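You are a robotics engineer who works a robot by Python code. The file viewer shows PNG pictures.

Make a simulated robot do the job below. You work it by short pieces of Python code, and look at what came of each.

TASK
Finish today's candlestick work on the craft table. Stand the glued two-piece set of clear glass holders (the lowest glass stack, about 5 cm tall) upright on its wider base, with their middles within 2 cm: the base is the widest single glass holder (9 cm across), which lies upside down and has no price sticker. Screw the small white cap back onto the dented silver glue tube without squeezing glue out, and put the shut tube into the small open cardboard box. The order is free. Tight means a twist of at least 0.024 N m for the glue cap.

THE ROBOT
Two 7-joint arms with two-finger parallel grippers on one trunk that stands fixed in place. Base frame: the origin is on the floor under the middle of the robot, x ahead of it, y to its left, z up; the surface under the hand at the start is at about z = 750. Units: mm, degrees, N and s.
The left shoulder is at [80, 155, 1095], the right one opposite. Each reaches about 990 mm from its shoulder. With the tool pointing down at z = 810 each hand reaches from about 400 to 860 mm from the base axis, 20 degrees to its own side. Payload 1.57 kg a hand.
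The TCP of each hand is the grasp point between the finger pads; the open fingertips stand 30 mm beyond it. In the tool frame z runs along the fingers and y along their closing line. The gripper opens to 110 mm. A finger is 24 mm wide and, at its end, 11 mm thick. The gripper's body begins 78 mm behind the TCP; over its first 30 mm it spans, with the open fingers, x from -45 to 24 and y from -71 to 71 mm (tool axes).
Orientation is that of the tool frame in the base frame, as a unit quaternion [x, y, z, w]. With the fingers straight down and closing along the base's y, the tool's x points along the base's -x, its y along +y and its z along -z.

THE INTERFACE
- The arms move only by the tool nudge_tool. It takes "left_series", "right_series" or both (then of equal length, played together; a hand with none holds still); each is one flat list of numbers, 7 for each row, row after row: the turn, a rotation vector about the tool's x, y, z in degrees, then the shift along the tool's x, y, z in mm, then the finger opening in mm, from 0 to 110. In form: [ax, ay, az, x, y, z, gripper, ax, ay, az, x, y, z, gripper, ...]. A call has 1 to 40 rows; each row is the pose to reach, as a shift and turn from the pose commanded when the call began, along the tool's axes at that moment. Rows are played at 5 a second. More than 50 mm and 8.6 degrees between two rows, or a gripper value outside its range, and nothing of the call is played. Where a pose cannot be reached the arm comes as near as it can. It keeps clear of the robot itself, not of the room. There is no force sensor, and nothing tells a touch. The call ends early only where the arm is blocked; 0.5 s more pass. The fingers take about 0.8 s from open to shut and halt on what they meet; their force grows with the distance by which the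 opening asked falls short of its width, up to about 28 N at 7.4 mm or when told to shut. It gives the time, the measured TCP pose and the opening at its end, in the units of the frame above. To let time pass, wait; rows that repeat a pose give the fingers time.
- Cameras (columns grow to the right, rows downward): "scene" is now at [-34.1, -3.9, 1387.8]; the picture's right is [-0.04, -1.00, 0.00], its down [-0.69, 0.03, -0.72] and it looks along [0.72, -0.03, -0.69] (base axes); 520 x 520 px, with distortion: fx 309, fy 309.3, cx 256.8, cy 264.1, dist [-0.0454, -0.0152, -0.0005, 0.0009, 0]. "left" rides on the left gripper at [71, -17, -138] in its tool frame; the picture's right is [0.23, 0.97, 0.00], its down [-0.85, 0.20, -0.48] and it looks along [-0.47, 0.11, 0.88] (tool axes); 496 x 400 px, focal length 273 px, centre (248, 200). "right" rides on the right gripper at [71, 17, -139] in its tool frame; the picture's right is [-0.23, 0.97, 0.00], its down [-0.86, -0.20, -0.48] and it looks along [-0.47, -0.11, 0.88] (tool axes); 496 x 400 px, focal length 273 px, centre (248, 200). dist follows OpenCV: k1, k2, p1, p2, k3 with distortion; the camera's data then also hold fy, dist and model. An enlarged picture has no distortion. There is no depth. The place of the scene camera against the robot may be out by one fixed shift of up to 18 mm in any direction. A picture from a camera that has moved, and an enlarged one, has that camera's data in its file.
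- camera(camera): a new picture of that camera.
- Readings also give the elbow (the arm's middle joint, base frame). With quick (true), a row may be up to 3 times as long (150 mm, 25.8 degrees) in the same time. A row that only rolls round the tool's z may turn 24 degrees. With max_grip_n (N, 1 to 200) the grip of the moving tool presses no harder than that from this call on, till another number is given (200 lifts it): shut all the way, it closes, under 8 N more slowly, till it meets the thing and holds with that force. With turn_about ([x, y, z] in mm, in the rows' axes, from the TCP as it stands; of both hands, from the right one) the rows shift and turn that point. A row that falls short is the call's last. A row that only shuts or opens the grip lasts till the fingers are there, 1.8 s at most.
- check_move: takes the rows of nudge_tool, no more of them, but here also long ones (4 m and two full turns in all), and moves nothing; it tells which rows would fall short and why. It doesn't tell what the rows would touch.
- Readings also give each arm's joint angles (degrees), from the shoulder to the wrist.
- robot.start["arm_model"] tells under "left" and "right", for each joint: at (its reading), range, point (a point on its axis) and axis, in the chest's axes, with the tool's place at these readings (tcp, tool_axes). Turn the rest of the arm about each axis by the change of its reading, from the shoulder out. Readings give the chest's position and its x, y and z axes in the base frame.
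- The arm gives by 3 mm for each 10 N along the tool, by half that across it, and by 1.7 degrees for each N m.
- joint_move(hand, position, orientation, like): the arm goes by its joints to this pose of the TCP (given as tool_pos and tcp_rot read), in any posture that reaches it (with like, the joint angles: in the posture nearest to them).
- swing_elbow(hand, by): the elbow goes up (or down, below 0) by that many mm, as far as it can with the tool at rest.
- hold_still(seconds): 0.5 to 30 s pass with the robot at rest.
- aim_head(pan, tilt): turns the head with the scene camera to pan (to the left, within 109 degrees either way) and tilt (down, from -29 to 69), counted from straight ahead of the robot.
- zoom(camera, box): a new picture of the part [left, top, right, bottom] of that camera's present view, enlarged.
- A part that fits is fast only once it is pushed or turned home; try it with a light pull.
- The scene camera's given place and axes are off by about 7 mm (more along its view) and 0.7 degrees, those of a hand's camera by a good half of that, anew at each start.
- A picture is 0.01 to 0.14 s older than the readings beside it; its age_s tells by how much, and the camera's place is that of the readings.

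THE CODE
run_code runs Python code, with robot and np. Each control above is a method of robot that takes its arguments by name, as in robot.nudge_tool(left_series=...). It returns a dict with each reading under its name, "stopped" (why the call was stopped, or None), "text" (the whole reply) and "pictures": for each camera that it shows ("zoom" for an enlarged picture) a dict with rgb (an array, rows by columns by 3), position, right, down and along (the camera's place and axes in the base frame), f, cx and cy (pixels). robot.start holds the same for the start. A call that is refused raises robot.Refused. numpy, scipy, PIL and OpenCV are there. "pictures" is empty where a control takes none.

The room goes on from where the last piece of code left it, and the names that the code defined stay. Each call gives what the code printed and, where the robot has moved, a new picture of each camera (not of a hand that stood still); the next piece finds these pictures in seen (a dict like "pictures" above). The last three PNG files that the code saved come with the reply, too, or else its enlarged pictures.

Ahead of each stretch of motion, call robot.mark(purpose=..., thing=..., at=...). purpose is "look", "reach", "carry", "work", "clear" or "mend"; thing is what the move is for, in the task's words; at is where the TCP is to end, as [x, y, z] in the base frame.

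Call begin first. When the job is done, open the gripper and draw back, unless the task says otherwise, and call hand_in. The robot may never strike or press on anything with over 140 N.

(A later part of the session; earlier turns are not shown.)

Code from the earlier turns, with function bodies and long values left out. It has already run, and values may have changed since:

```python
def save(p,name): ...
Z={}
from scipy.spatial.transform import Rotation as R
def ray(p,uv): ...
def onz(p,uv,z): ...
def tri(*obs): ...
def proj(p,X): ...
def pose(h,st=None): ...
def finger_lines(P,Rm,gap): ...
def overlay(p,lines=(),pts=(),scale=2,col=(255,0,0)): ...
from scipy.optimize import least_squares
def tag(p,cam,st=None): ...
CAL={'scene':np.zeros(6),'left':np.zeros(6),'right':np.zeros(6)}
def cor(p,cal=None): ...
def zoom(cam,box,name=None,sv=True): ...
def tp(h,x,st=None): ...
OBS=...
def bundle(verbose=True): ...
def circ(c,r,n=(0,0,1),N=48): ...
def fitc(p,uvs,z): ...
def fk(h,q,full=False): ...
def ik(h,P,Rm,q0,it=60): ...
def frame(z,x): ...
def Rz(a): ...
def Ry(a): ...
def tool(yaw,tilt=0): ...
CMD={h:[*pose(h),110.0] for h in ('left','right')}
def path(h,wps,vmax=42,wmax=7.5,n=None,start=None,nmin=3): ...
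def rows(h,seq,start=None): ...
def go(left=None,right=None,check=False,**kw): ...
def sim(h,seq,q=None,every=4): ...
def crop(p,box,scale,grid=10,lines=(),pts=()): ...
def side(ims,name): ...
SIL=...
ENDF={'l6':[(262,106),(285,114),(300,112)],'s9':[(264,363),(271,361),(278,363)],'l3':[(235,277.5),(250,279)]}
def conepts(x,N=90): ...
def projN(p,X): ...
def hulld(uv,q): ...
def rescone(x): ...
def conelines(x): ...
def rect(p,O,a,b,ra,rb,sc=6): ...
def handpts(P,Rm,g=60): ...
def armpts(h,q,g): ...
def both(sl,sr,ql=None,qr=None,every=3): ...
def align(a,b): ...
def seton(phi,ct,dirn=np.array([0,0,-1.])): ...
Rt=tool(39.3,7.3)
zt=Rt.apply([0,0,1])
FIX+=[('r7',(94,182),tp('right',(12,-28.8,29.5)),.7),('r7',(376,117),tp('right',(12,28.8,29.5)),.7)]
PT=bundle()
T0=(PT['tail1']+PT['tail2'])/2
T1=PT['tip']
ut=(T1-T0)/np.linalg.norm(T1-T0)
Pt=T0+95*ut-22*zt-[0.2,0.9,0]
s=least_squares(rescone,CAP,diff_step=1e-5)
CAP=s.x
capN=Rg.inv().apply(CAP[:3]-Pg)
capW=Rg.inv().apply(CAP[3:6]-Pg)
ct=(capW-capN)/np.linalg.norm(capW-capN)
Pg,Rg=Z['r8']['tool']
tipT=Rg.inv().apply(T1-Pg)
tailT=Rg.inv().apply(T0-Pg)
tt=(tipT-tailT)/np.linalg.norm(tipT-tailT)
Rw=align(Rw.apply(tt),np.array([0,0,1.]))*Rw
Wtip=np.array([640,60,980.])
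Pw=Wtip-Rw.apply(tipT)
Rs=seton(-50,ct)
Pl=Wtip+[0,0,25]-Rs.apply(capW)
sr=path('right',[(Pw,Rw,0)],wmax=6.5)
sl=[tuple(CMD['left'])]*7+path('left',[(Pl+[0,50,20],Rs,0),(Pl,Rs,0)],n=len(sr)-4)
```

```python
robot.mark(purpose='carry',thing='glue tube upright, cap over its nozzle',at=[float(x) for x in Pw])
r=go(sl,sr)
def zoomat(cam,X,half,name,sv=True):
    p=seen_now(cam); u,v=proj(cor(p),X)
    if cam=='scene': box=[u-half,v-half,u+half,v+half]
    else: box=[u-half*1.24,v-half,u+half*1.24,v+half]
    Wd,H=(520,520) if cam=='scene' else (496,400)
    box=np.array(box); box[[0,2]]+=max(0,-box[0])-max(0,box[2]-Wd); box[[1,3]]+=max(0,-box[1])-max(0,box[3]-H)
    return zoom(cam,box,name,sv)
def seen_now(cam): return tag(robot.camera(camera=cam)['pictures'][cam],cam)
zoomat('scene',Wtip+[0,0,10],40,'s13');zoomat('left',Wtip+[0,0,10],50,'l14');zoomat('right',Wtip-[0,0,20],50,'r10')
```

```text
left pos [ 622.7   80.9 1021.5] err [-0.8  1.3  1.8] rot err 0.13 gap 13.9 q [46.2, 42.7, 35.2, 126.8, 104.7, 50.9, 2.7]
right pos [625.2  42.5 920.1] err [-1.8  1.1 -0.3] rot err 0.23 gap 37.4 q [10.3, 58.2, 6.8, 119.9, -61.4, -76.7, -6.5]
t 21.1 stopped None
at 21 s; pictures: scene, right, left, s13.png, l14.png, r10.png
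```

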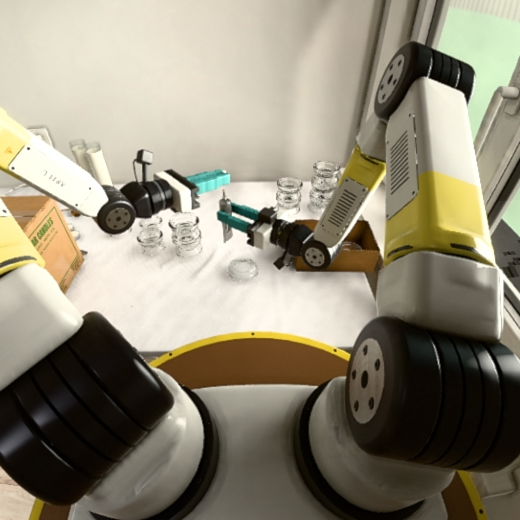

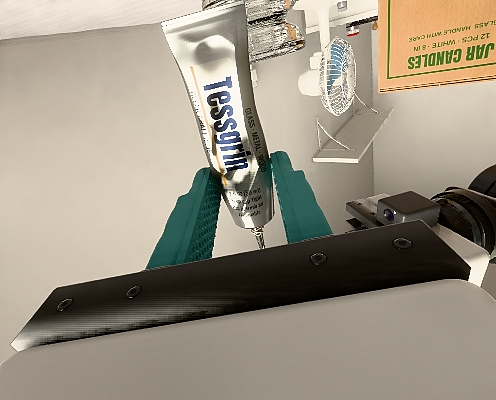

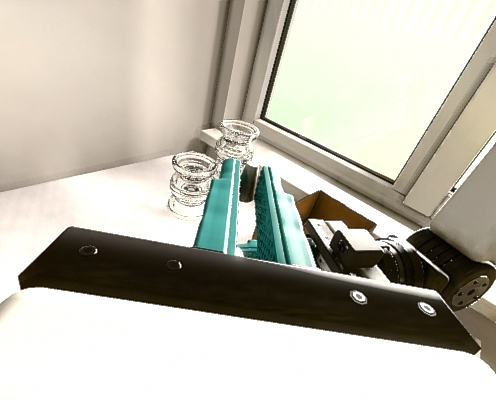

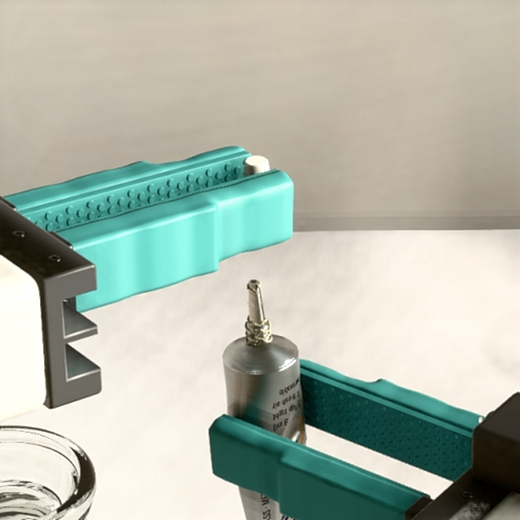

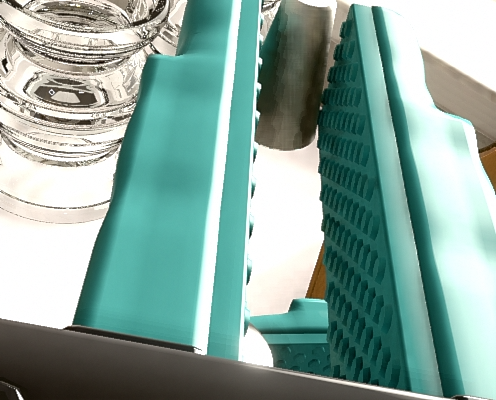

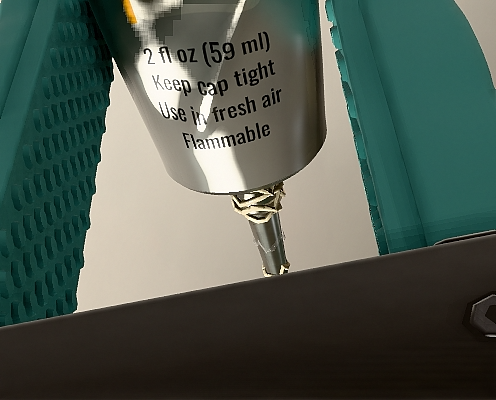

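```python
def tubelines():
    P,Rm=pose('right'); tip=P+Rm.apply(tipT); u=Rm.apply(tt)
    L=circ(tip,2.1,u)+circ(tip-15*u,4,u)+circ(tip-25*u,4,u)+circ(tip-31*u,15,u)+[(tip,tip-153*u)]
    return L
def caplines():
    P,Rm=pose('left'); return conelines(np.r_[P+Rm.apply(capN),P+Rm.apply(capW),4.3,7.4])
zoomat('scene',Wtip+[0,0,5],24,'s14',False)
L=tubelines()+caplines()
FL=finger_lines(*pose('left'),14);FR=finger_lines(*pose('right'),37.4)
crop(Z['s14'],(0,0,520,520),2,20,lines=L+FL+FR).save('o1.png')
side([crop(Z['l14'],(150,0,400,400),2,20,lines=L+FR),crop(Z['r10'],(130,100,400,400),2,20,lines=L)],'o2.png')
```

```text
at 21 s; pictures: o1.png, o2.png
```

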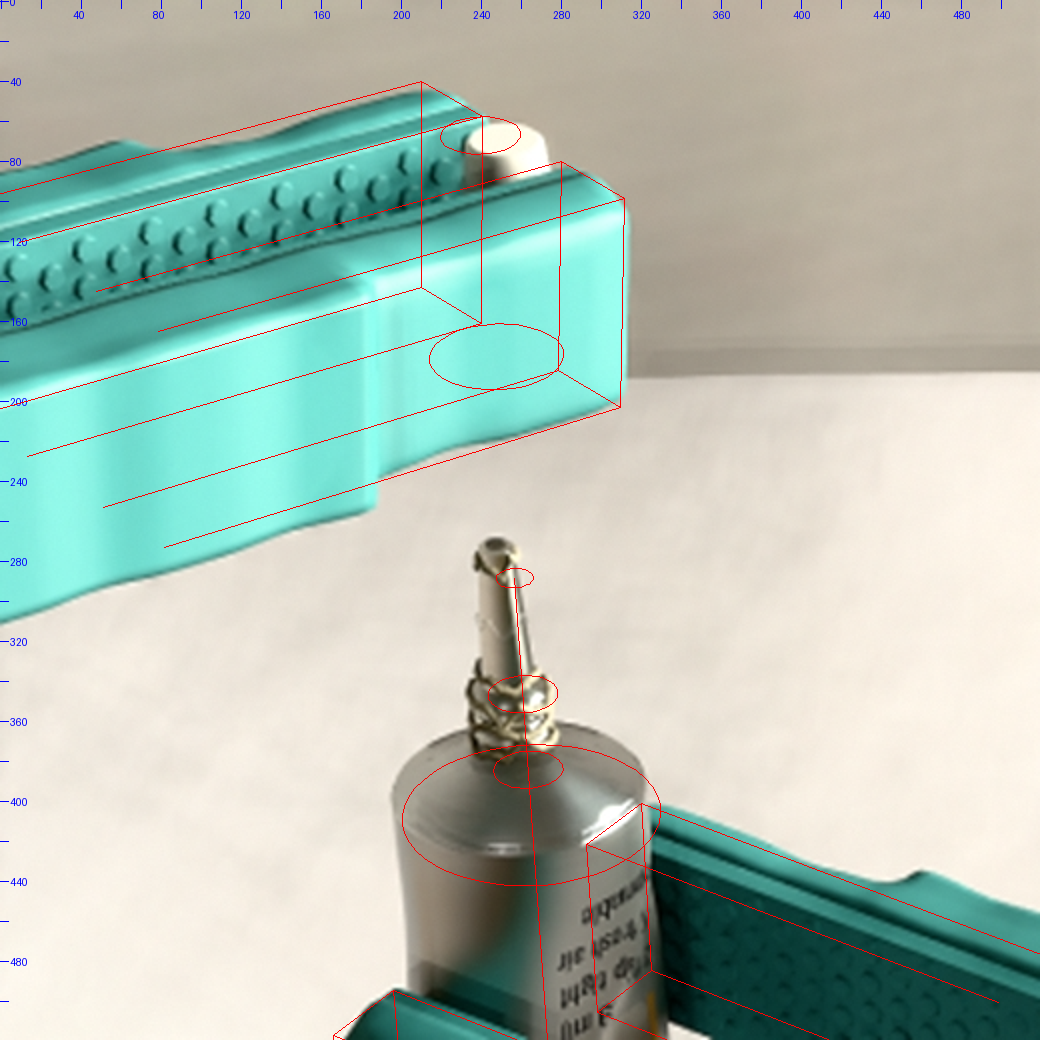

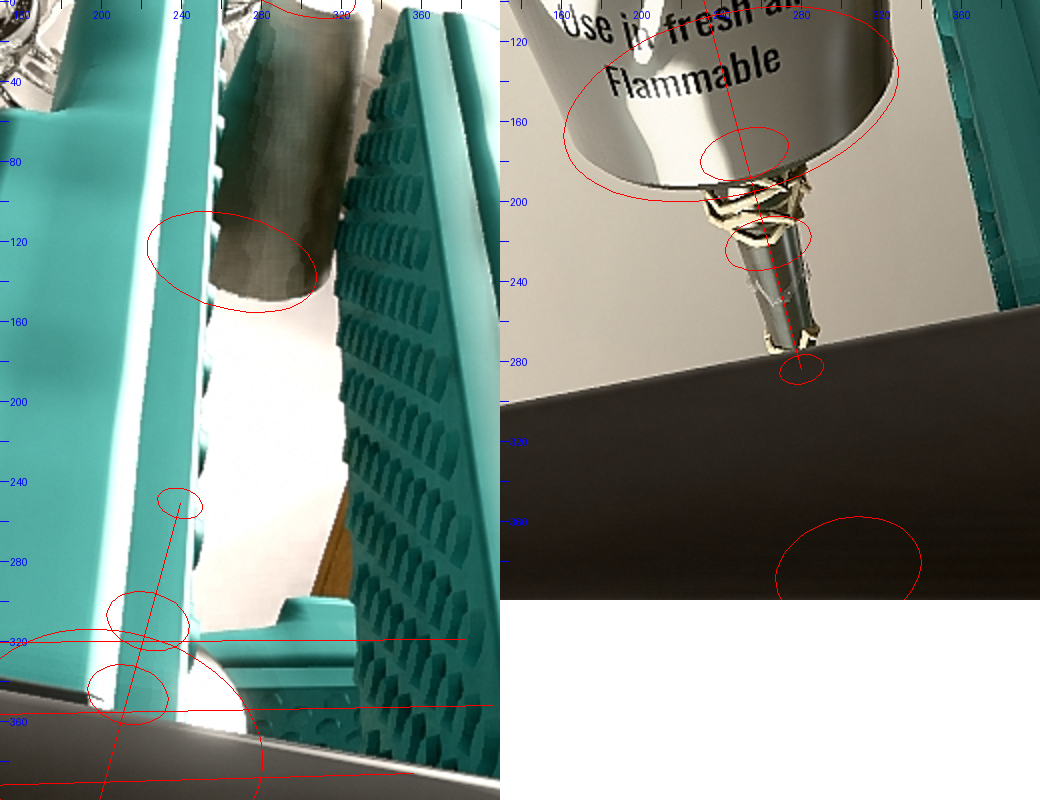

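```python
zoom('right',[160,0,260,80],'r11',False); zoom('right',[185,135,300,228],'r12',False); zoom('left',[205,145,287,211],'l15',False)
zoomat('scene',Wtip+[0,0,-85],30,'s15',False)
side([crop(Z['r11'],(0,0,496,400),1.3,20),crop(Z['r12'],(0,0,496,400),1.3,20)],'o1.png')
crop(Z['s15'],(0,0,520,520),2,20,lines=FR).save('o2.png')
side([crop(Z['l15'],(130,60,420,380),2.5,20),crop(Z['s14'],(190,30,330,130),4,10)],'o3.png')
```

```text
at 21 s; pictures: o1.png, o2.png, o3.png
```

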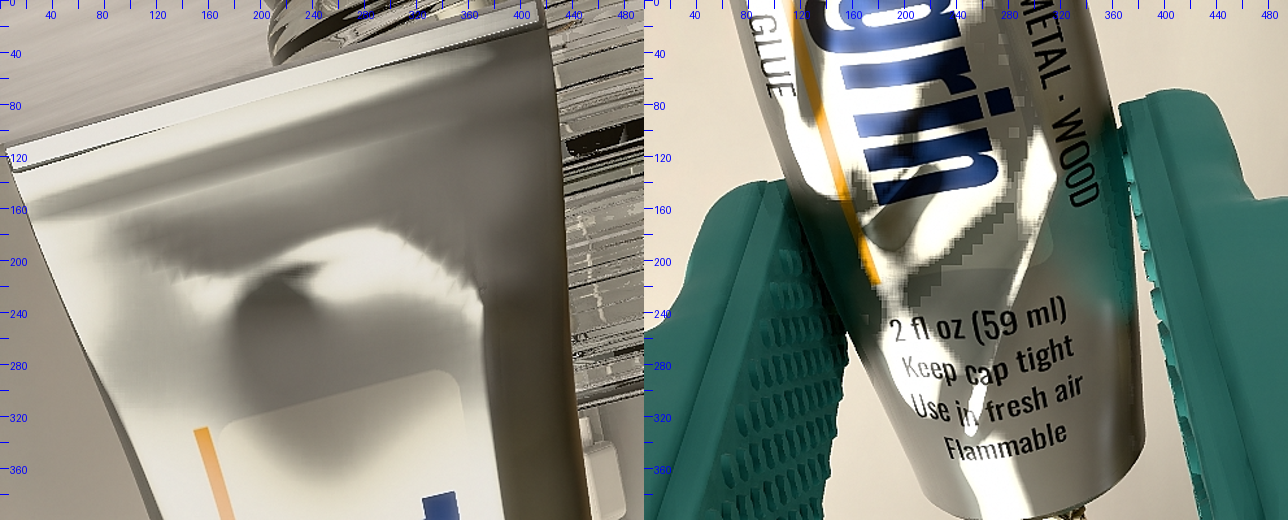

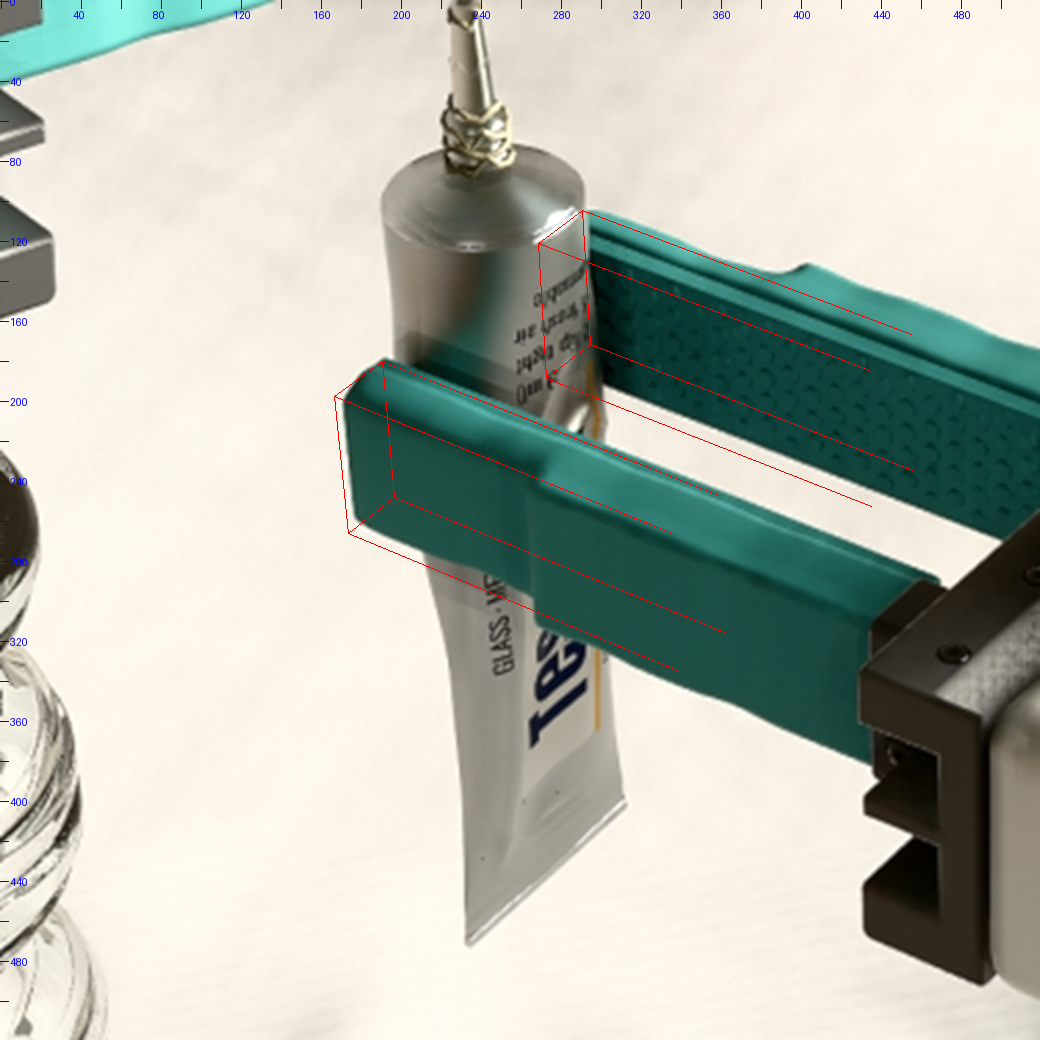

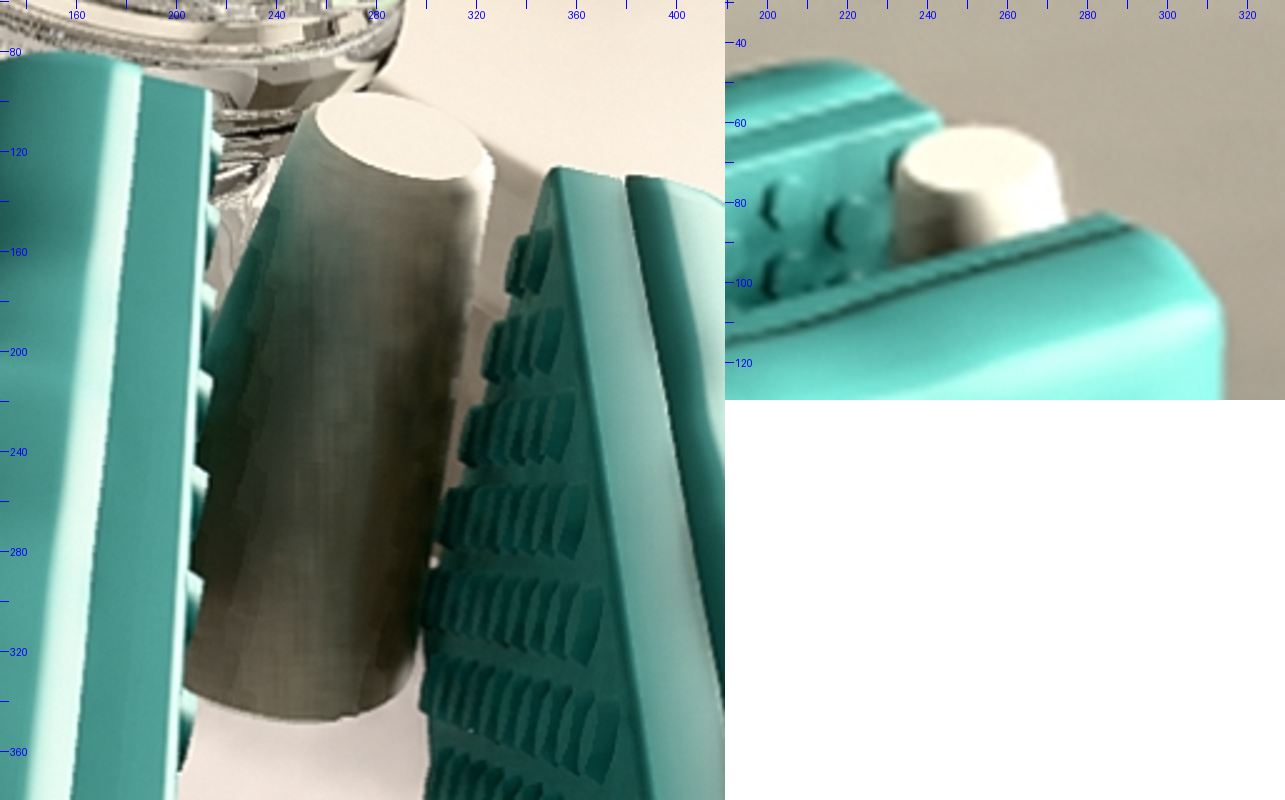

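```python
stopof={}
for k in ('l1','l2','l3','l4','l5'):stopof[k]='L0'
for k in ('l6','l7'):stopof[k]='L1'
for k in ('l8','l9','l10'):stopof[k]='L2'
for k in ('l14','l15'):stopof[k]='L3'
for k in ('r1','r2','r3'):stopof[k]='R0'
for k in ('r5','r6','r7'):stopof[k]='R1'
for k in ('r10','r11','r12'):stopof[k]='R2'
STOP={v:Z[k]['tool'] for k,v in stopof.items()}
FIN=[('s6',(191,401),'L0',1,1,110,1),('s6',(211,381),'L0',-1,1,110,1),('s6',(441,399),'L0',1,-1,110,1),
('s7',(100,460.5),'R0',1,1,110,1),('s7',(361.5,459),'R0',1,-1,110,1),('s7',(344,437.5),'R0',-1,-1,110,1),
('l4',(341,150),'L0',1,-1,110,.4),('l5',(192,126),'L0',1,1,110,.4),('l5',(118,296),'L0',-1,1,110,.6),
('r2',(186,110),'R0',1,-1,110,.4),('r2',(259,289),'R0',-1,-1,110,.6),('r3',(155,128),'R0',1,1,110,.4),
('l6',(121,226),'L1',1,-1,34,.3),('l6',(441,297),'L1',1,1,34,.3),('s9',(192,276),'L1',1,1,34,.7),('s9',(306,265),'L1',1,-1,34,.7),
('l8',(143,88),'L2',1,-1,29,.3),('l8',(419,140),'L2',1,1,29,.3),('r7',(94,182),'R1',1,-1,56.2,.3),('r7',(376,117),'R1',1,1,56.2,.3),
('l15',(213,95),'L3',1,-1,13.9,.25),('l15',(350,126),'L3',1,1,13.9,.25),('s14',(244,59),'L3',1,-1,13.9,.4),('s14',(284,82.5),'L3',1,1,13.9,.4),
('r12',(365,80),'R2',1,1,37.4,.3),('s15',(193,178),'R2',-1,1,37.4,.5)]
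NEW={'tip':[('s14',(247,275))],'e':[('r12',(320,333)),('r10',(266,128)),('s14',(292.5,457))],'F':[('r12',(235,345)),('r10',(186,140))],
'r':[('r12',(335,295)),('s14',(280,483.5))],'tail2':[('r11',(3,114)),('s15',(312,401))],'tail1':[('s15',(233,471))]}
CSIL={'l15':[(249,106),(228,165),(212,212),(326,135),(316,200),(301,300),(250,348),(215,340),(285,338)],'s14':[(231.5,80),(231,92),(273,78),(252,60.5)]}
CEND={'l15':[(256,105),(275,96.5),(310,108),(323,122),(300,131),(270,122)],'s14':[(233,69),(252,60.5),(270,67),(250,77.5)]}
def big(x0=None):
    names=list(OBS);stops=list(STOP)
    Pr,Rr=STOP['R2'];Pg,Rg=Z['r8']['tool'];Rn0=Rr*Rg.inv();C0=np.array([553,155,763.]);t0=Pr+Rn0.apply(C0-Pg)
    Pl_,Rl_=STOP['L3']
    def unpack(x):
        d={};i=0
        def take(n):
            nonlocal i; i+=n; return x[i-n:i]
        d['cal']={c:take(6) for c in ('scene','left','right')};d['off']={s:take(3) for s in stops};d['fg']=take(3)
        d['pt']={n:take(3) for n in names};d['tube']=take(6);d['cap']=take(8);d['cin']=take(5)
        return d
    def tubeT(d,X): return t0+d['tube'][:3]+(R.from_rotvec(np.radians(d['tube'][3:]))*Rn0).apply(X-C0)
    def capnow(d):
        Lc=np.linalg.norm(d['cap'][3:6]-d['cap'][:3]);W=d['cin'][:3];v=np.array([1,d['cin'][3],d['cin'][4]]);N=W+Lc*v/np.linalg.norm(v)
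        o=Pl_+d['off']['L3'];return np.r_[o+Rl_.apply(N),o+Rl_.apply(W),d['cap'][6:]],N,W
    used=set([f[0] for f in FIN]+[a for n in names for a,_ in OBS[n]]+[a for n in NEW for a,_ in NEW[n]]+list(SIL)+list(CSIL))
    def res(x):
        d=unpack(x);C={}
        for k in used:
            C[k]=cor(Z[k],d['cal'])
            if k in stopof:C[k]['position']=C[k]['position']+d['off'][stopof[k]]
        c=d['cal'];r=[c['scene'][:3]/12,c['scene'][3:]/.5,c['left'][:3]/2.5,c['left'][3:]/.3,c['right'][:3]/2.5,c['right'][3:]/.3]
        r+=[d['off'][s]/.5 for s in stops]+[(d['fg']-[11.7,.7,29.7])/[.5,.4,.6]]
        mm=lambda p,X:((X-p['position'])@p['along'])/p['f']
        for a,uv,st,sx,sy,g,s in FIN:
            P,Rm=STOP[st];X=P+d['off'][st]+Rm.apply([sx*d['fg'][0],sy*(g/2+d['fg'][1]),d['fg'][2]]);p=C[a];r.append((proj(p,X)-uv)*mm(p,X)/s)
        for n in names:
            X=d['pt'][n]
            for a,uv in OBS[n]: p=C[a];r.append((proj(p,X)-uv)/max(1.5,.3/mm(p,X))/(2 if n in('tip','set') else 1))
            for a,uv in NEW.get(n,[]): p=C[a];Y=tubeT(d,X);r.append((proj(p,Y)-uv)/max(1.5,.3/mm(p,Y))/(2 if n=='tip' else 1))
        for cone,S1,S2 in ((d['cap'],SIL,ENDF),(capnow(d)[0],CSIL,CEND)):
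            a,b=conepts(cone,40)
            for k in S1:
                p=C[k];s=mm(p,cone[:3]);r.append(hulld(projN(p,np.r_[a,b]),S1[k])*s/.25);r.append((hulld(projN(p,a),S2[k])*s+.4)/.4)
        r.append([d['cin'][1]/.3])
        return np.concatenate(r)
    if x0 is None: x0=np.concatenate([CAL['scene'],CAL['left'],CAL['right'],np.zeros(3*len(stops)),[11.7,.7,29.7]]+[PT[n] for n in names]+[np.zeros(6),CAP,capW,[0,-.09]])
    def jac(x):
        r0=res(x);return np.array([(res(x+e*1e-3)-r0)/1e-3 for e in np.eye(len(x))]).T
    s=least_squares(res,x0,jac=jac,loss='soft_l1',max_nfev=25);d=unpack(s.x)
    sd=unpack(np.sqrt(np.diag(np.linalg.inv(s.jac.T@s.jac))))
    with np.printoptions(precision=2):
        print('cost',s.cost,len(s.fun),np.abs(s.fun).max());print(d);print('sd',sd['tube'],sd['cin'])
    tip=tubeT(d,d['pt']['tip']);tail=tubeT(d,(d['pt']['tail1']+d['pt']['tail2'])/2);cn,N,W=capnow(d)
    print('tip',tip,'tail',tail,'cap',cn,'in tool',N,W)
    return d,tip,tail,cn,N,W
d,tip,tail,cn,cN,cW=big()
```

```text
cost 54.573364042519614 242 5.2134731605295865
{'cal': {'scene': array([-10.87,  11.81,  17.42,   0.47,  -0.06,  -0.6 ]), 'left': array([-2.55, -1.54, -3.72,  0.02,  0.41,  0.29]), 'right': array([ 2.2 ,  0.64, -1.64, -0.01,  0.11,  0.33])}, 'off': {'L0': array([0.05, 0.11, 0.08]), 'L1': array([-0.21,  0.49,  0.12]), 'L2': array([ 0.04, -0.27, -0.12]), 'L3': array([-0.12, -0.26, -0.36]), 'R0': array([0.09, 0.3 , 0.01]), 'R1': array([-0.15,  0.1 , -0.13]), 'R2': array([ 0.32, -0.52,  0.47])}, 'fg': array([11.55,  0.66, 29.82]), 'pt': {'tip': array([601.11, 194.15, 769.  ]), 'tail1': array([469.41, 114.62, 750.54]), 'tail2': array([496.02,  81.75, 750.62]), 'set': array([693.65, 295.48, 804.16]), 'b1': array([ 589.46, -128.98,  830.08]), 'b2': array([ 579.3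 , -345.74,  832.87]), 'b3': array([ 715.9 , -352.47,  831.97]), 'e': array([564.99, 172.08, 776.85]), 'F': array([573.17, 161.56, 776.23]), 'r': array([559.09, 171.53, 774.8 ])}, 'tube': array([ 0.68,  1.59,  0.19, -0.99,  1.27,  1.32]), 'cap': array([607.33, 140.42, 754.01, 632.91, 143.66, 756.92,   4.25,   7.44]), 'cin': array([-12.64,   0.71,  29.13,   0.01,  -0.13])}
sd [0.91 0.74 0.72 0.39 0.46 1.54] [0.43 0.38 0.81 0.02 0.03]
tip [641.5  63.8 980.7] tail [637.9  60.7 827.2] cap [ 639.1   59.3 1031.8  639.9   58.8 1005.8    4.2    7.4] in tool [13.1  1.  25.9] [-12.6   0.7  29.1]
at 21 s; pictures: none, as the robot has not moved
```

```python
CAL.update(d['cal']); PT.update(d['pt'])
ax=(tip-tail)/np.linalg.norm(tip-tail)
Pr,Rr=pose('right'); tipT=Rr.inv().apply(tip-Pr); tt=Rr.inv().apply(ax)
capW=np.array([-12.5,.6,28.5]);capN=np.array([13.3,.8,25.9]);ct=(capW-capN)/np.linalg.norm(capW-capN)
Rs=seton(-50,ct,-ax)
errL=pose('left')[0]-CMD['left'][0]
Pl=tip+3*ax-Rs.apply(capW)-errL*0.5
robot.mark(purpose='carry',thing='small white cap onto the nozzle',at=[float(x) for x in Pl])
r=go(left=path('left',[(Pl,Rs,0)],vmax=10))
def look(tagn):
    a=zoomat('scene',tip,22,'s'+tagn,False);b=zoomat('left',tip,33,'l'+tagn,False);c=zoomat('right',tip-8*ax,33,'r'+tagn,False)
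    L=tubelines()+caplines()
    side([crop(a,(130,100,400,480),2,20),crop(b,(150,0,370,400),2,20),crop(c,(140,80,370,330),2,20)],'o1.png')
    side([crop(a,(130,100,400,480),2,20,lines=L),crop(b,(150,0,370,400),2,20,lines=L),crop(c,(140,80,370,330),2,20,lines=L)],'o2.png')
look('20')
P,Rm=pose('left');print('mouth-tip',P+Rm.apply(capW)-tip)
```

```text
left pos [623.9  84.6 998.7] err [-1.6 -0.1  0.7] rot err 0.25 gap 13.9 q [46.1, 45.9, 33.8, 125.5, 103.4, 51.0, 3.0]
t 22.3 stopped None
mouth-tip [-1.  -0.7  2.9]
at 22 s; pictures: scene, left, o1.png, o2.png
```

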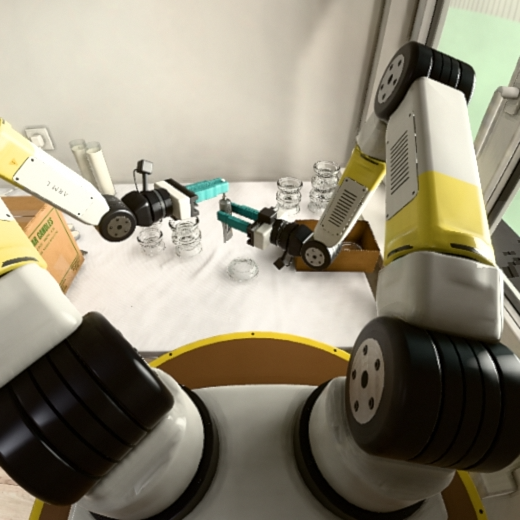

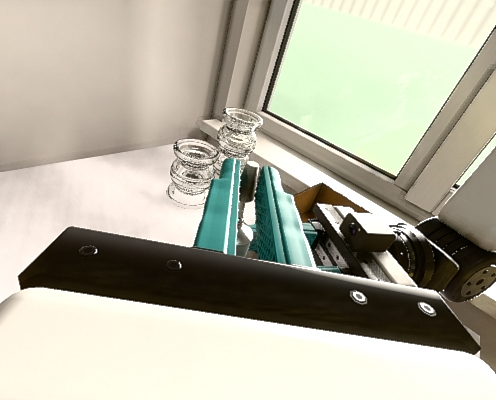

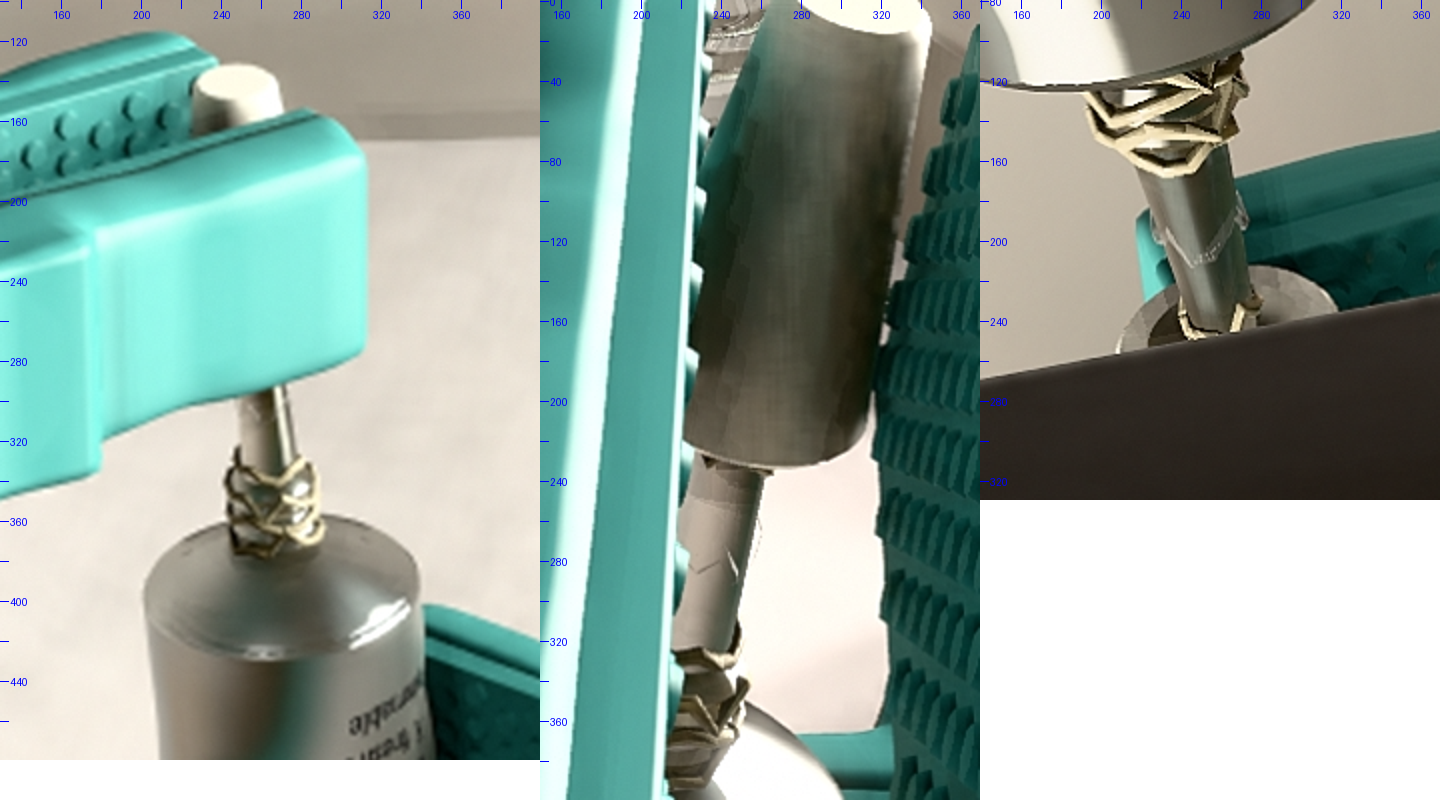

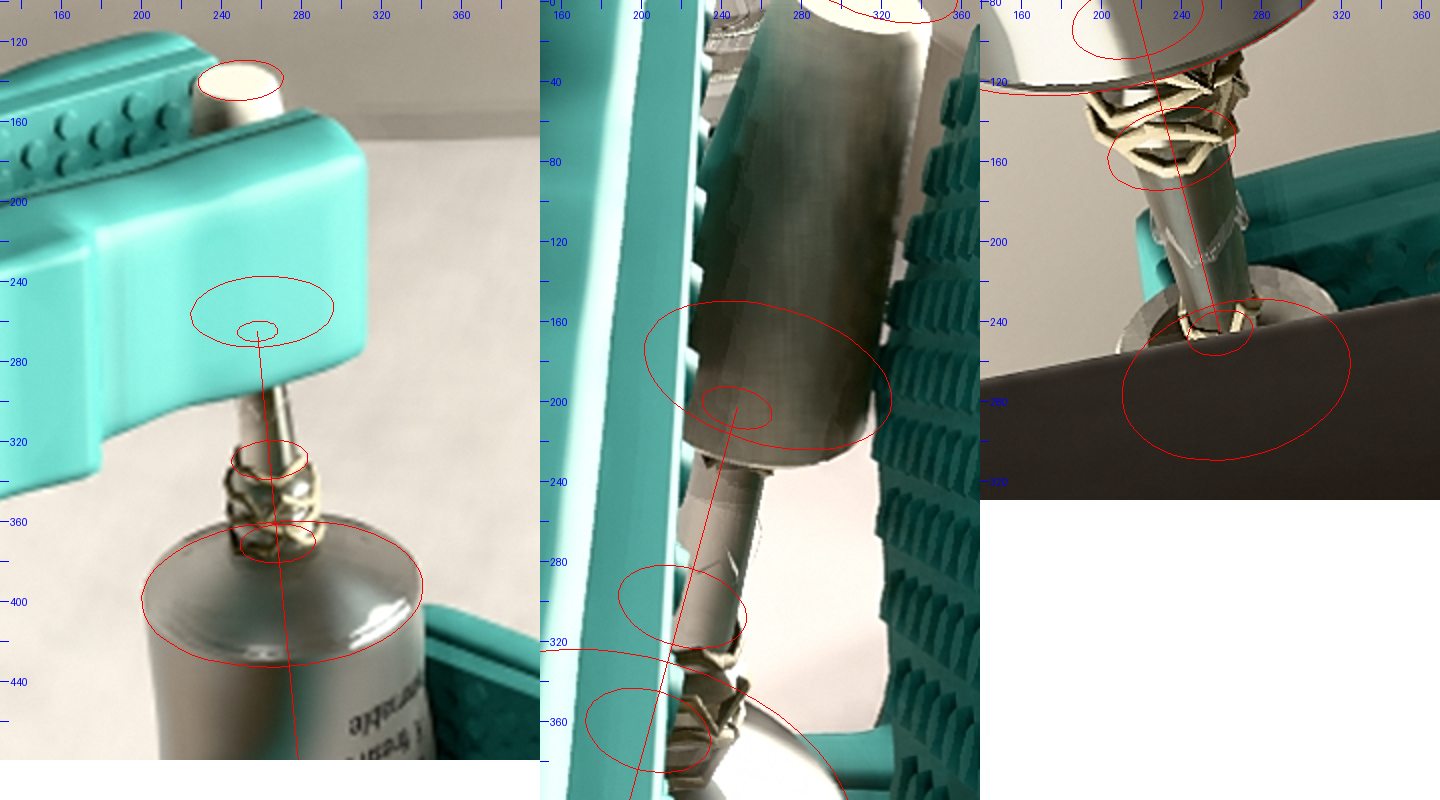

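```python
def lateral(pic,rim,edgesL,edgesR,cone=None):
    p=cor(Z[pic]);P,Rm=pose('left');W=P+Rm.apply(capW);N=P+Rm.apply(capN)
    def f(x):
        sh=x[0]*p['right']+x[1]*p['down'];a,b=conepts(np.r_[N+sh,W+sh,4.25,7.44]);r=list(hulld(projN(p,b),rim))
        if cone: r+=list(hulld(projN(p,np.r_[a,b]),cone))
        return r
    s=least_squares(f,[.1,.1]);Wc=W+s.x[0]*p['right']+s.x[1]*p['down']
    mids=(np.array(edgesL)+np.array(edgesR))/2
    o=p['position'];n=np.cross(ax,tip-o);n/=np.linalg.norm(n)
    offs=[]
    for m in mids:
        _,dd=ray(p,m); k=np.linalg.lstsq(np.c_[dd,-ax],tip-o,rcond=None)[0]; offs.append((o+k[0]*dd-tip)@n)
    with np.printoptions(precision=2): print(pic,'shift',s.x,'res',np.abs(s.fun).max(),'n',n,'cap',(Wc-tip)@n,'nozzle',np.array(offs))
    return n,(Wc-tip)@n-np.mean(offs),(o,(Wc-o)/np.linalg.norm(Wc-o))
n1,e1,r1=lateral('r20',[(207,255),(215,238),(235,224),(275,212),(300,217),(318,233)],[(219,170),(240,228)],[(263,158),(274,218)])
n2,e2,r2=lateral('l20',[(222,218),(245,229),(275,232.5),(300,226),(313,211)],[(226,235),(220,255)],[(262,244),(257,265)],[(320,160),(332,90),(258,20),(235,75)])
print(e1,e2); off=np.linalg.solve(np.array([n1,n2,ax]),[e1,e2,0]);print('cap - nozzle',off)
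A=sum(np.eye(3)-np.outer(d_,d_) for _,d_ in (r1,r2));b=sum((np.eye(3)-np.outer(d_,d_))@o for o,d_ in (r1,r2));print(np.linalg.solve(A,b)-tip)
```

```text
r20 shift [-0.53 -2.12] res 0.9883665203797136 n [-0.75  0.66  0.  ] cap 0.34052315446710424 nozzle [0.42 0.49]
l20 shift [-1.31  0.84] res 2.0199940524774433 n [ 0.84  0.55 -0.03] cap -0.29386319078084233 nozzle [-0.76 -0.78]
-0.11778740309008179 0.47612246628226573
cap - nozzle [ 0.4  0.3 -0. ]
[-0.2  0.1  1.4]
at 22 s; pictures: none, as the robot has not moved
```

```python
Pl=Pl-14*ax-off*0.7
r=go(left=path('left',[(Pl,Rs,0)],vmax=6))
look('21')
P,Rm=pose('left');print('mouth-tip',P+Rm.apply(capW)-tip)
```

```text
left pos [623.9  85.4 984.8] err [-1.   1.1  0.8] rot err 0.25 gap 13.9 q [46.5, 48.2, 33.7, 125.1, 103.2, 50.8, 1.1]
t 23.5 stopped None
mouth-tip [ -1.    0.1 -11. ]
at 24 s; pictures: scene, left, o1.png, o2.png
```

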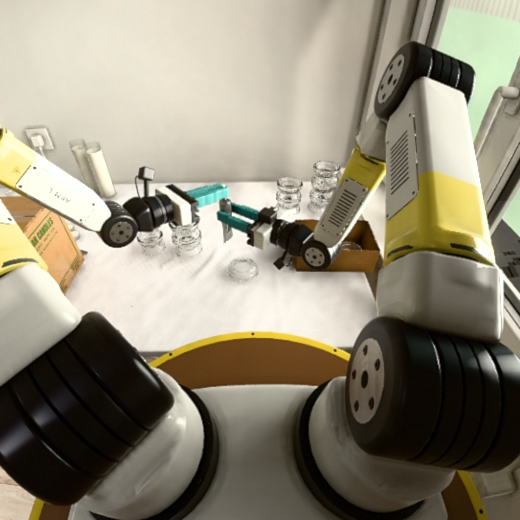

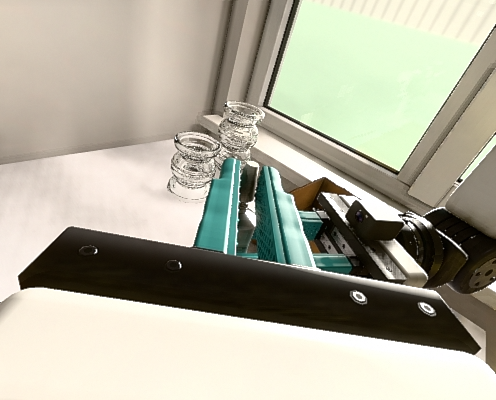

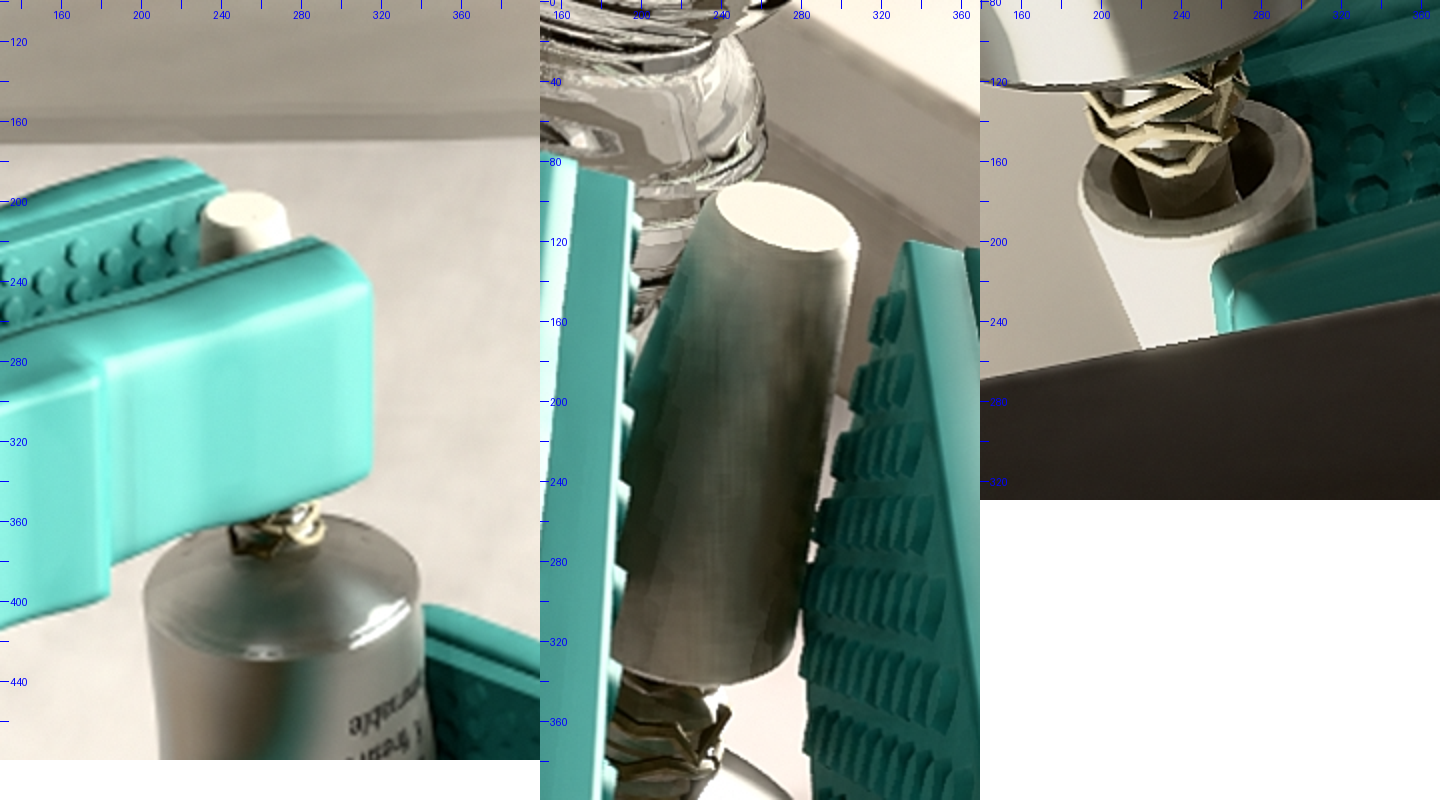

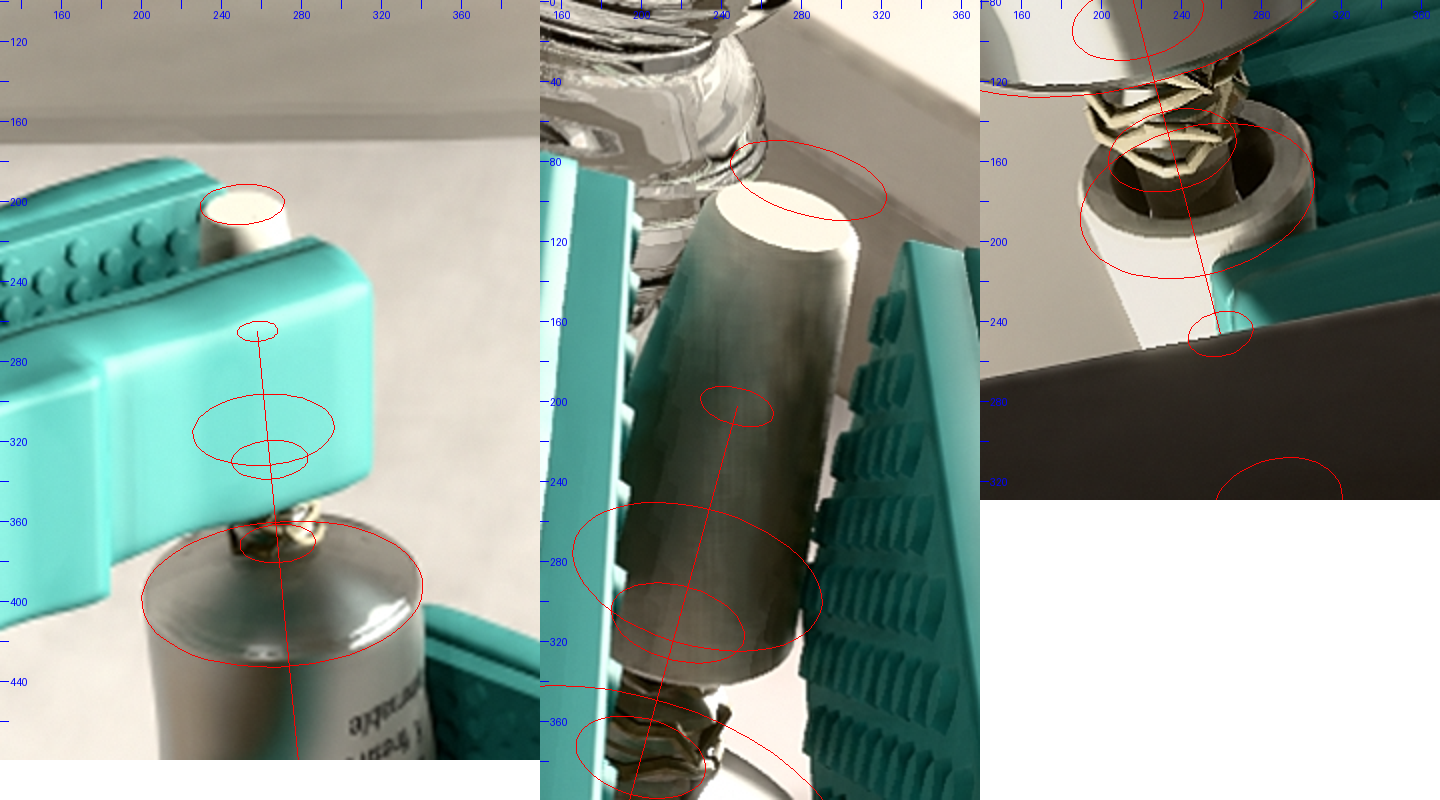

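```python
P1=Pl-1.1*n1-1.5*ax; Pl=Pl-1.1*n1-7*ax
r=go(left=[(P1,Rs,0),(P1-1.5*ax,Rs,0),(P1-3.5*ax,Rs,0),(Pl,Rs,0)])
look('22')
P,Rm=pose('left');print('mouth-tip',P+Rm.apply(capW)-tip, pose('right')[0])
```

```text
left pos [624.9  84.8 977.9] err [-0.6  1.4  0.9] rot err 0.25 gap 13.9 q [46.2, 49.2, 33.3, 124.8, 103.2, 50.9, 0.2]
t 24.8 stopped None
mouth-tip [ -0.   -0.5 -17.9] [625.2  42.5 920.1]
at 25 s; pictures: scene, left, o1.png, o2.png
```

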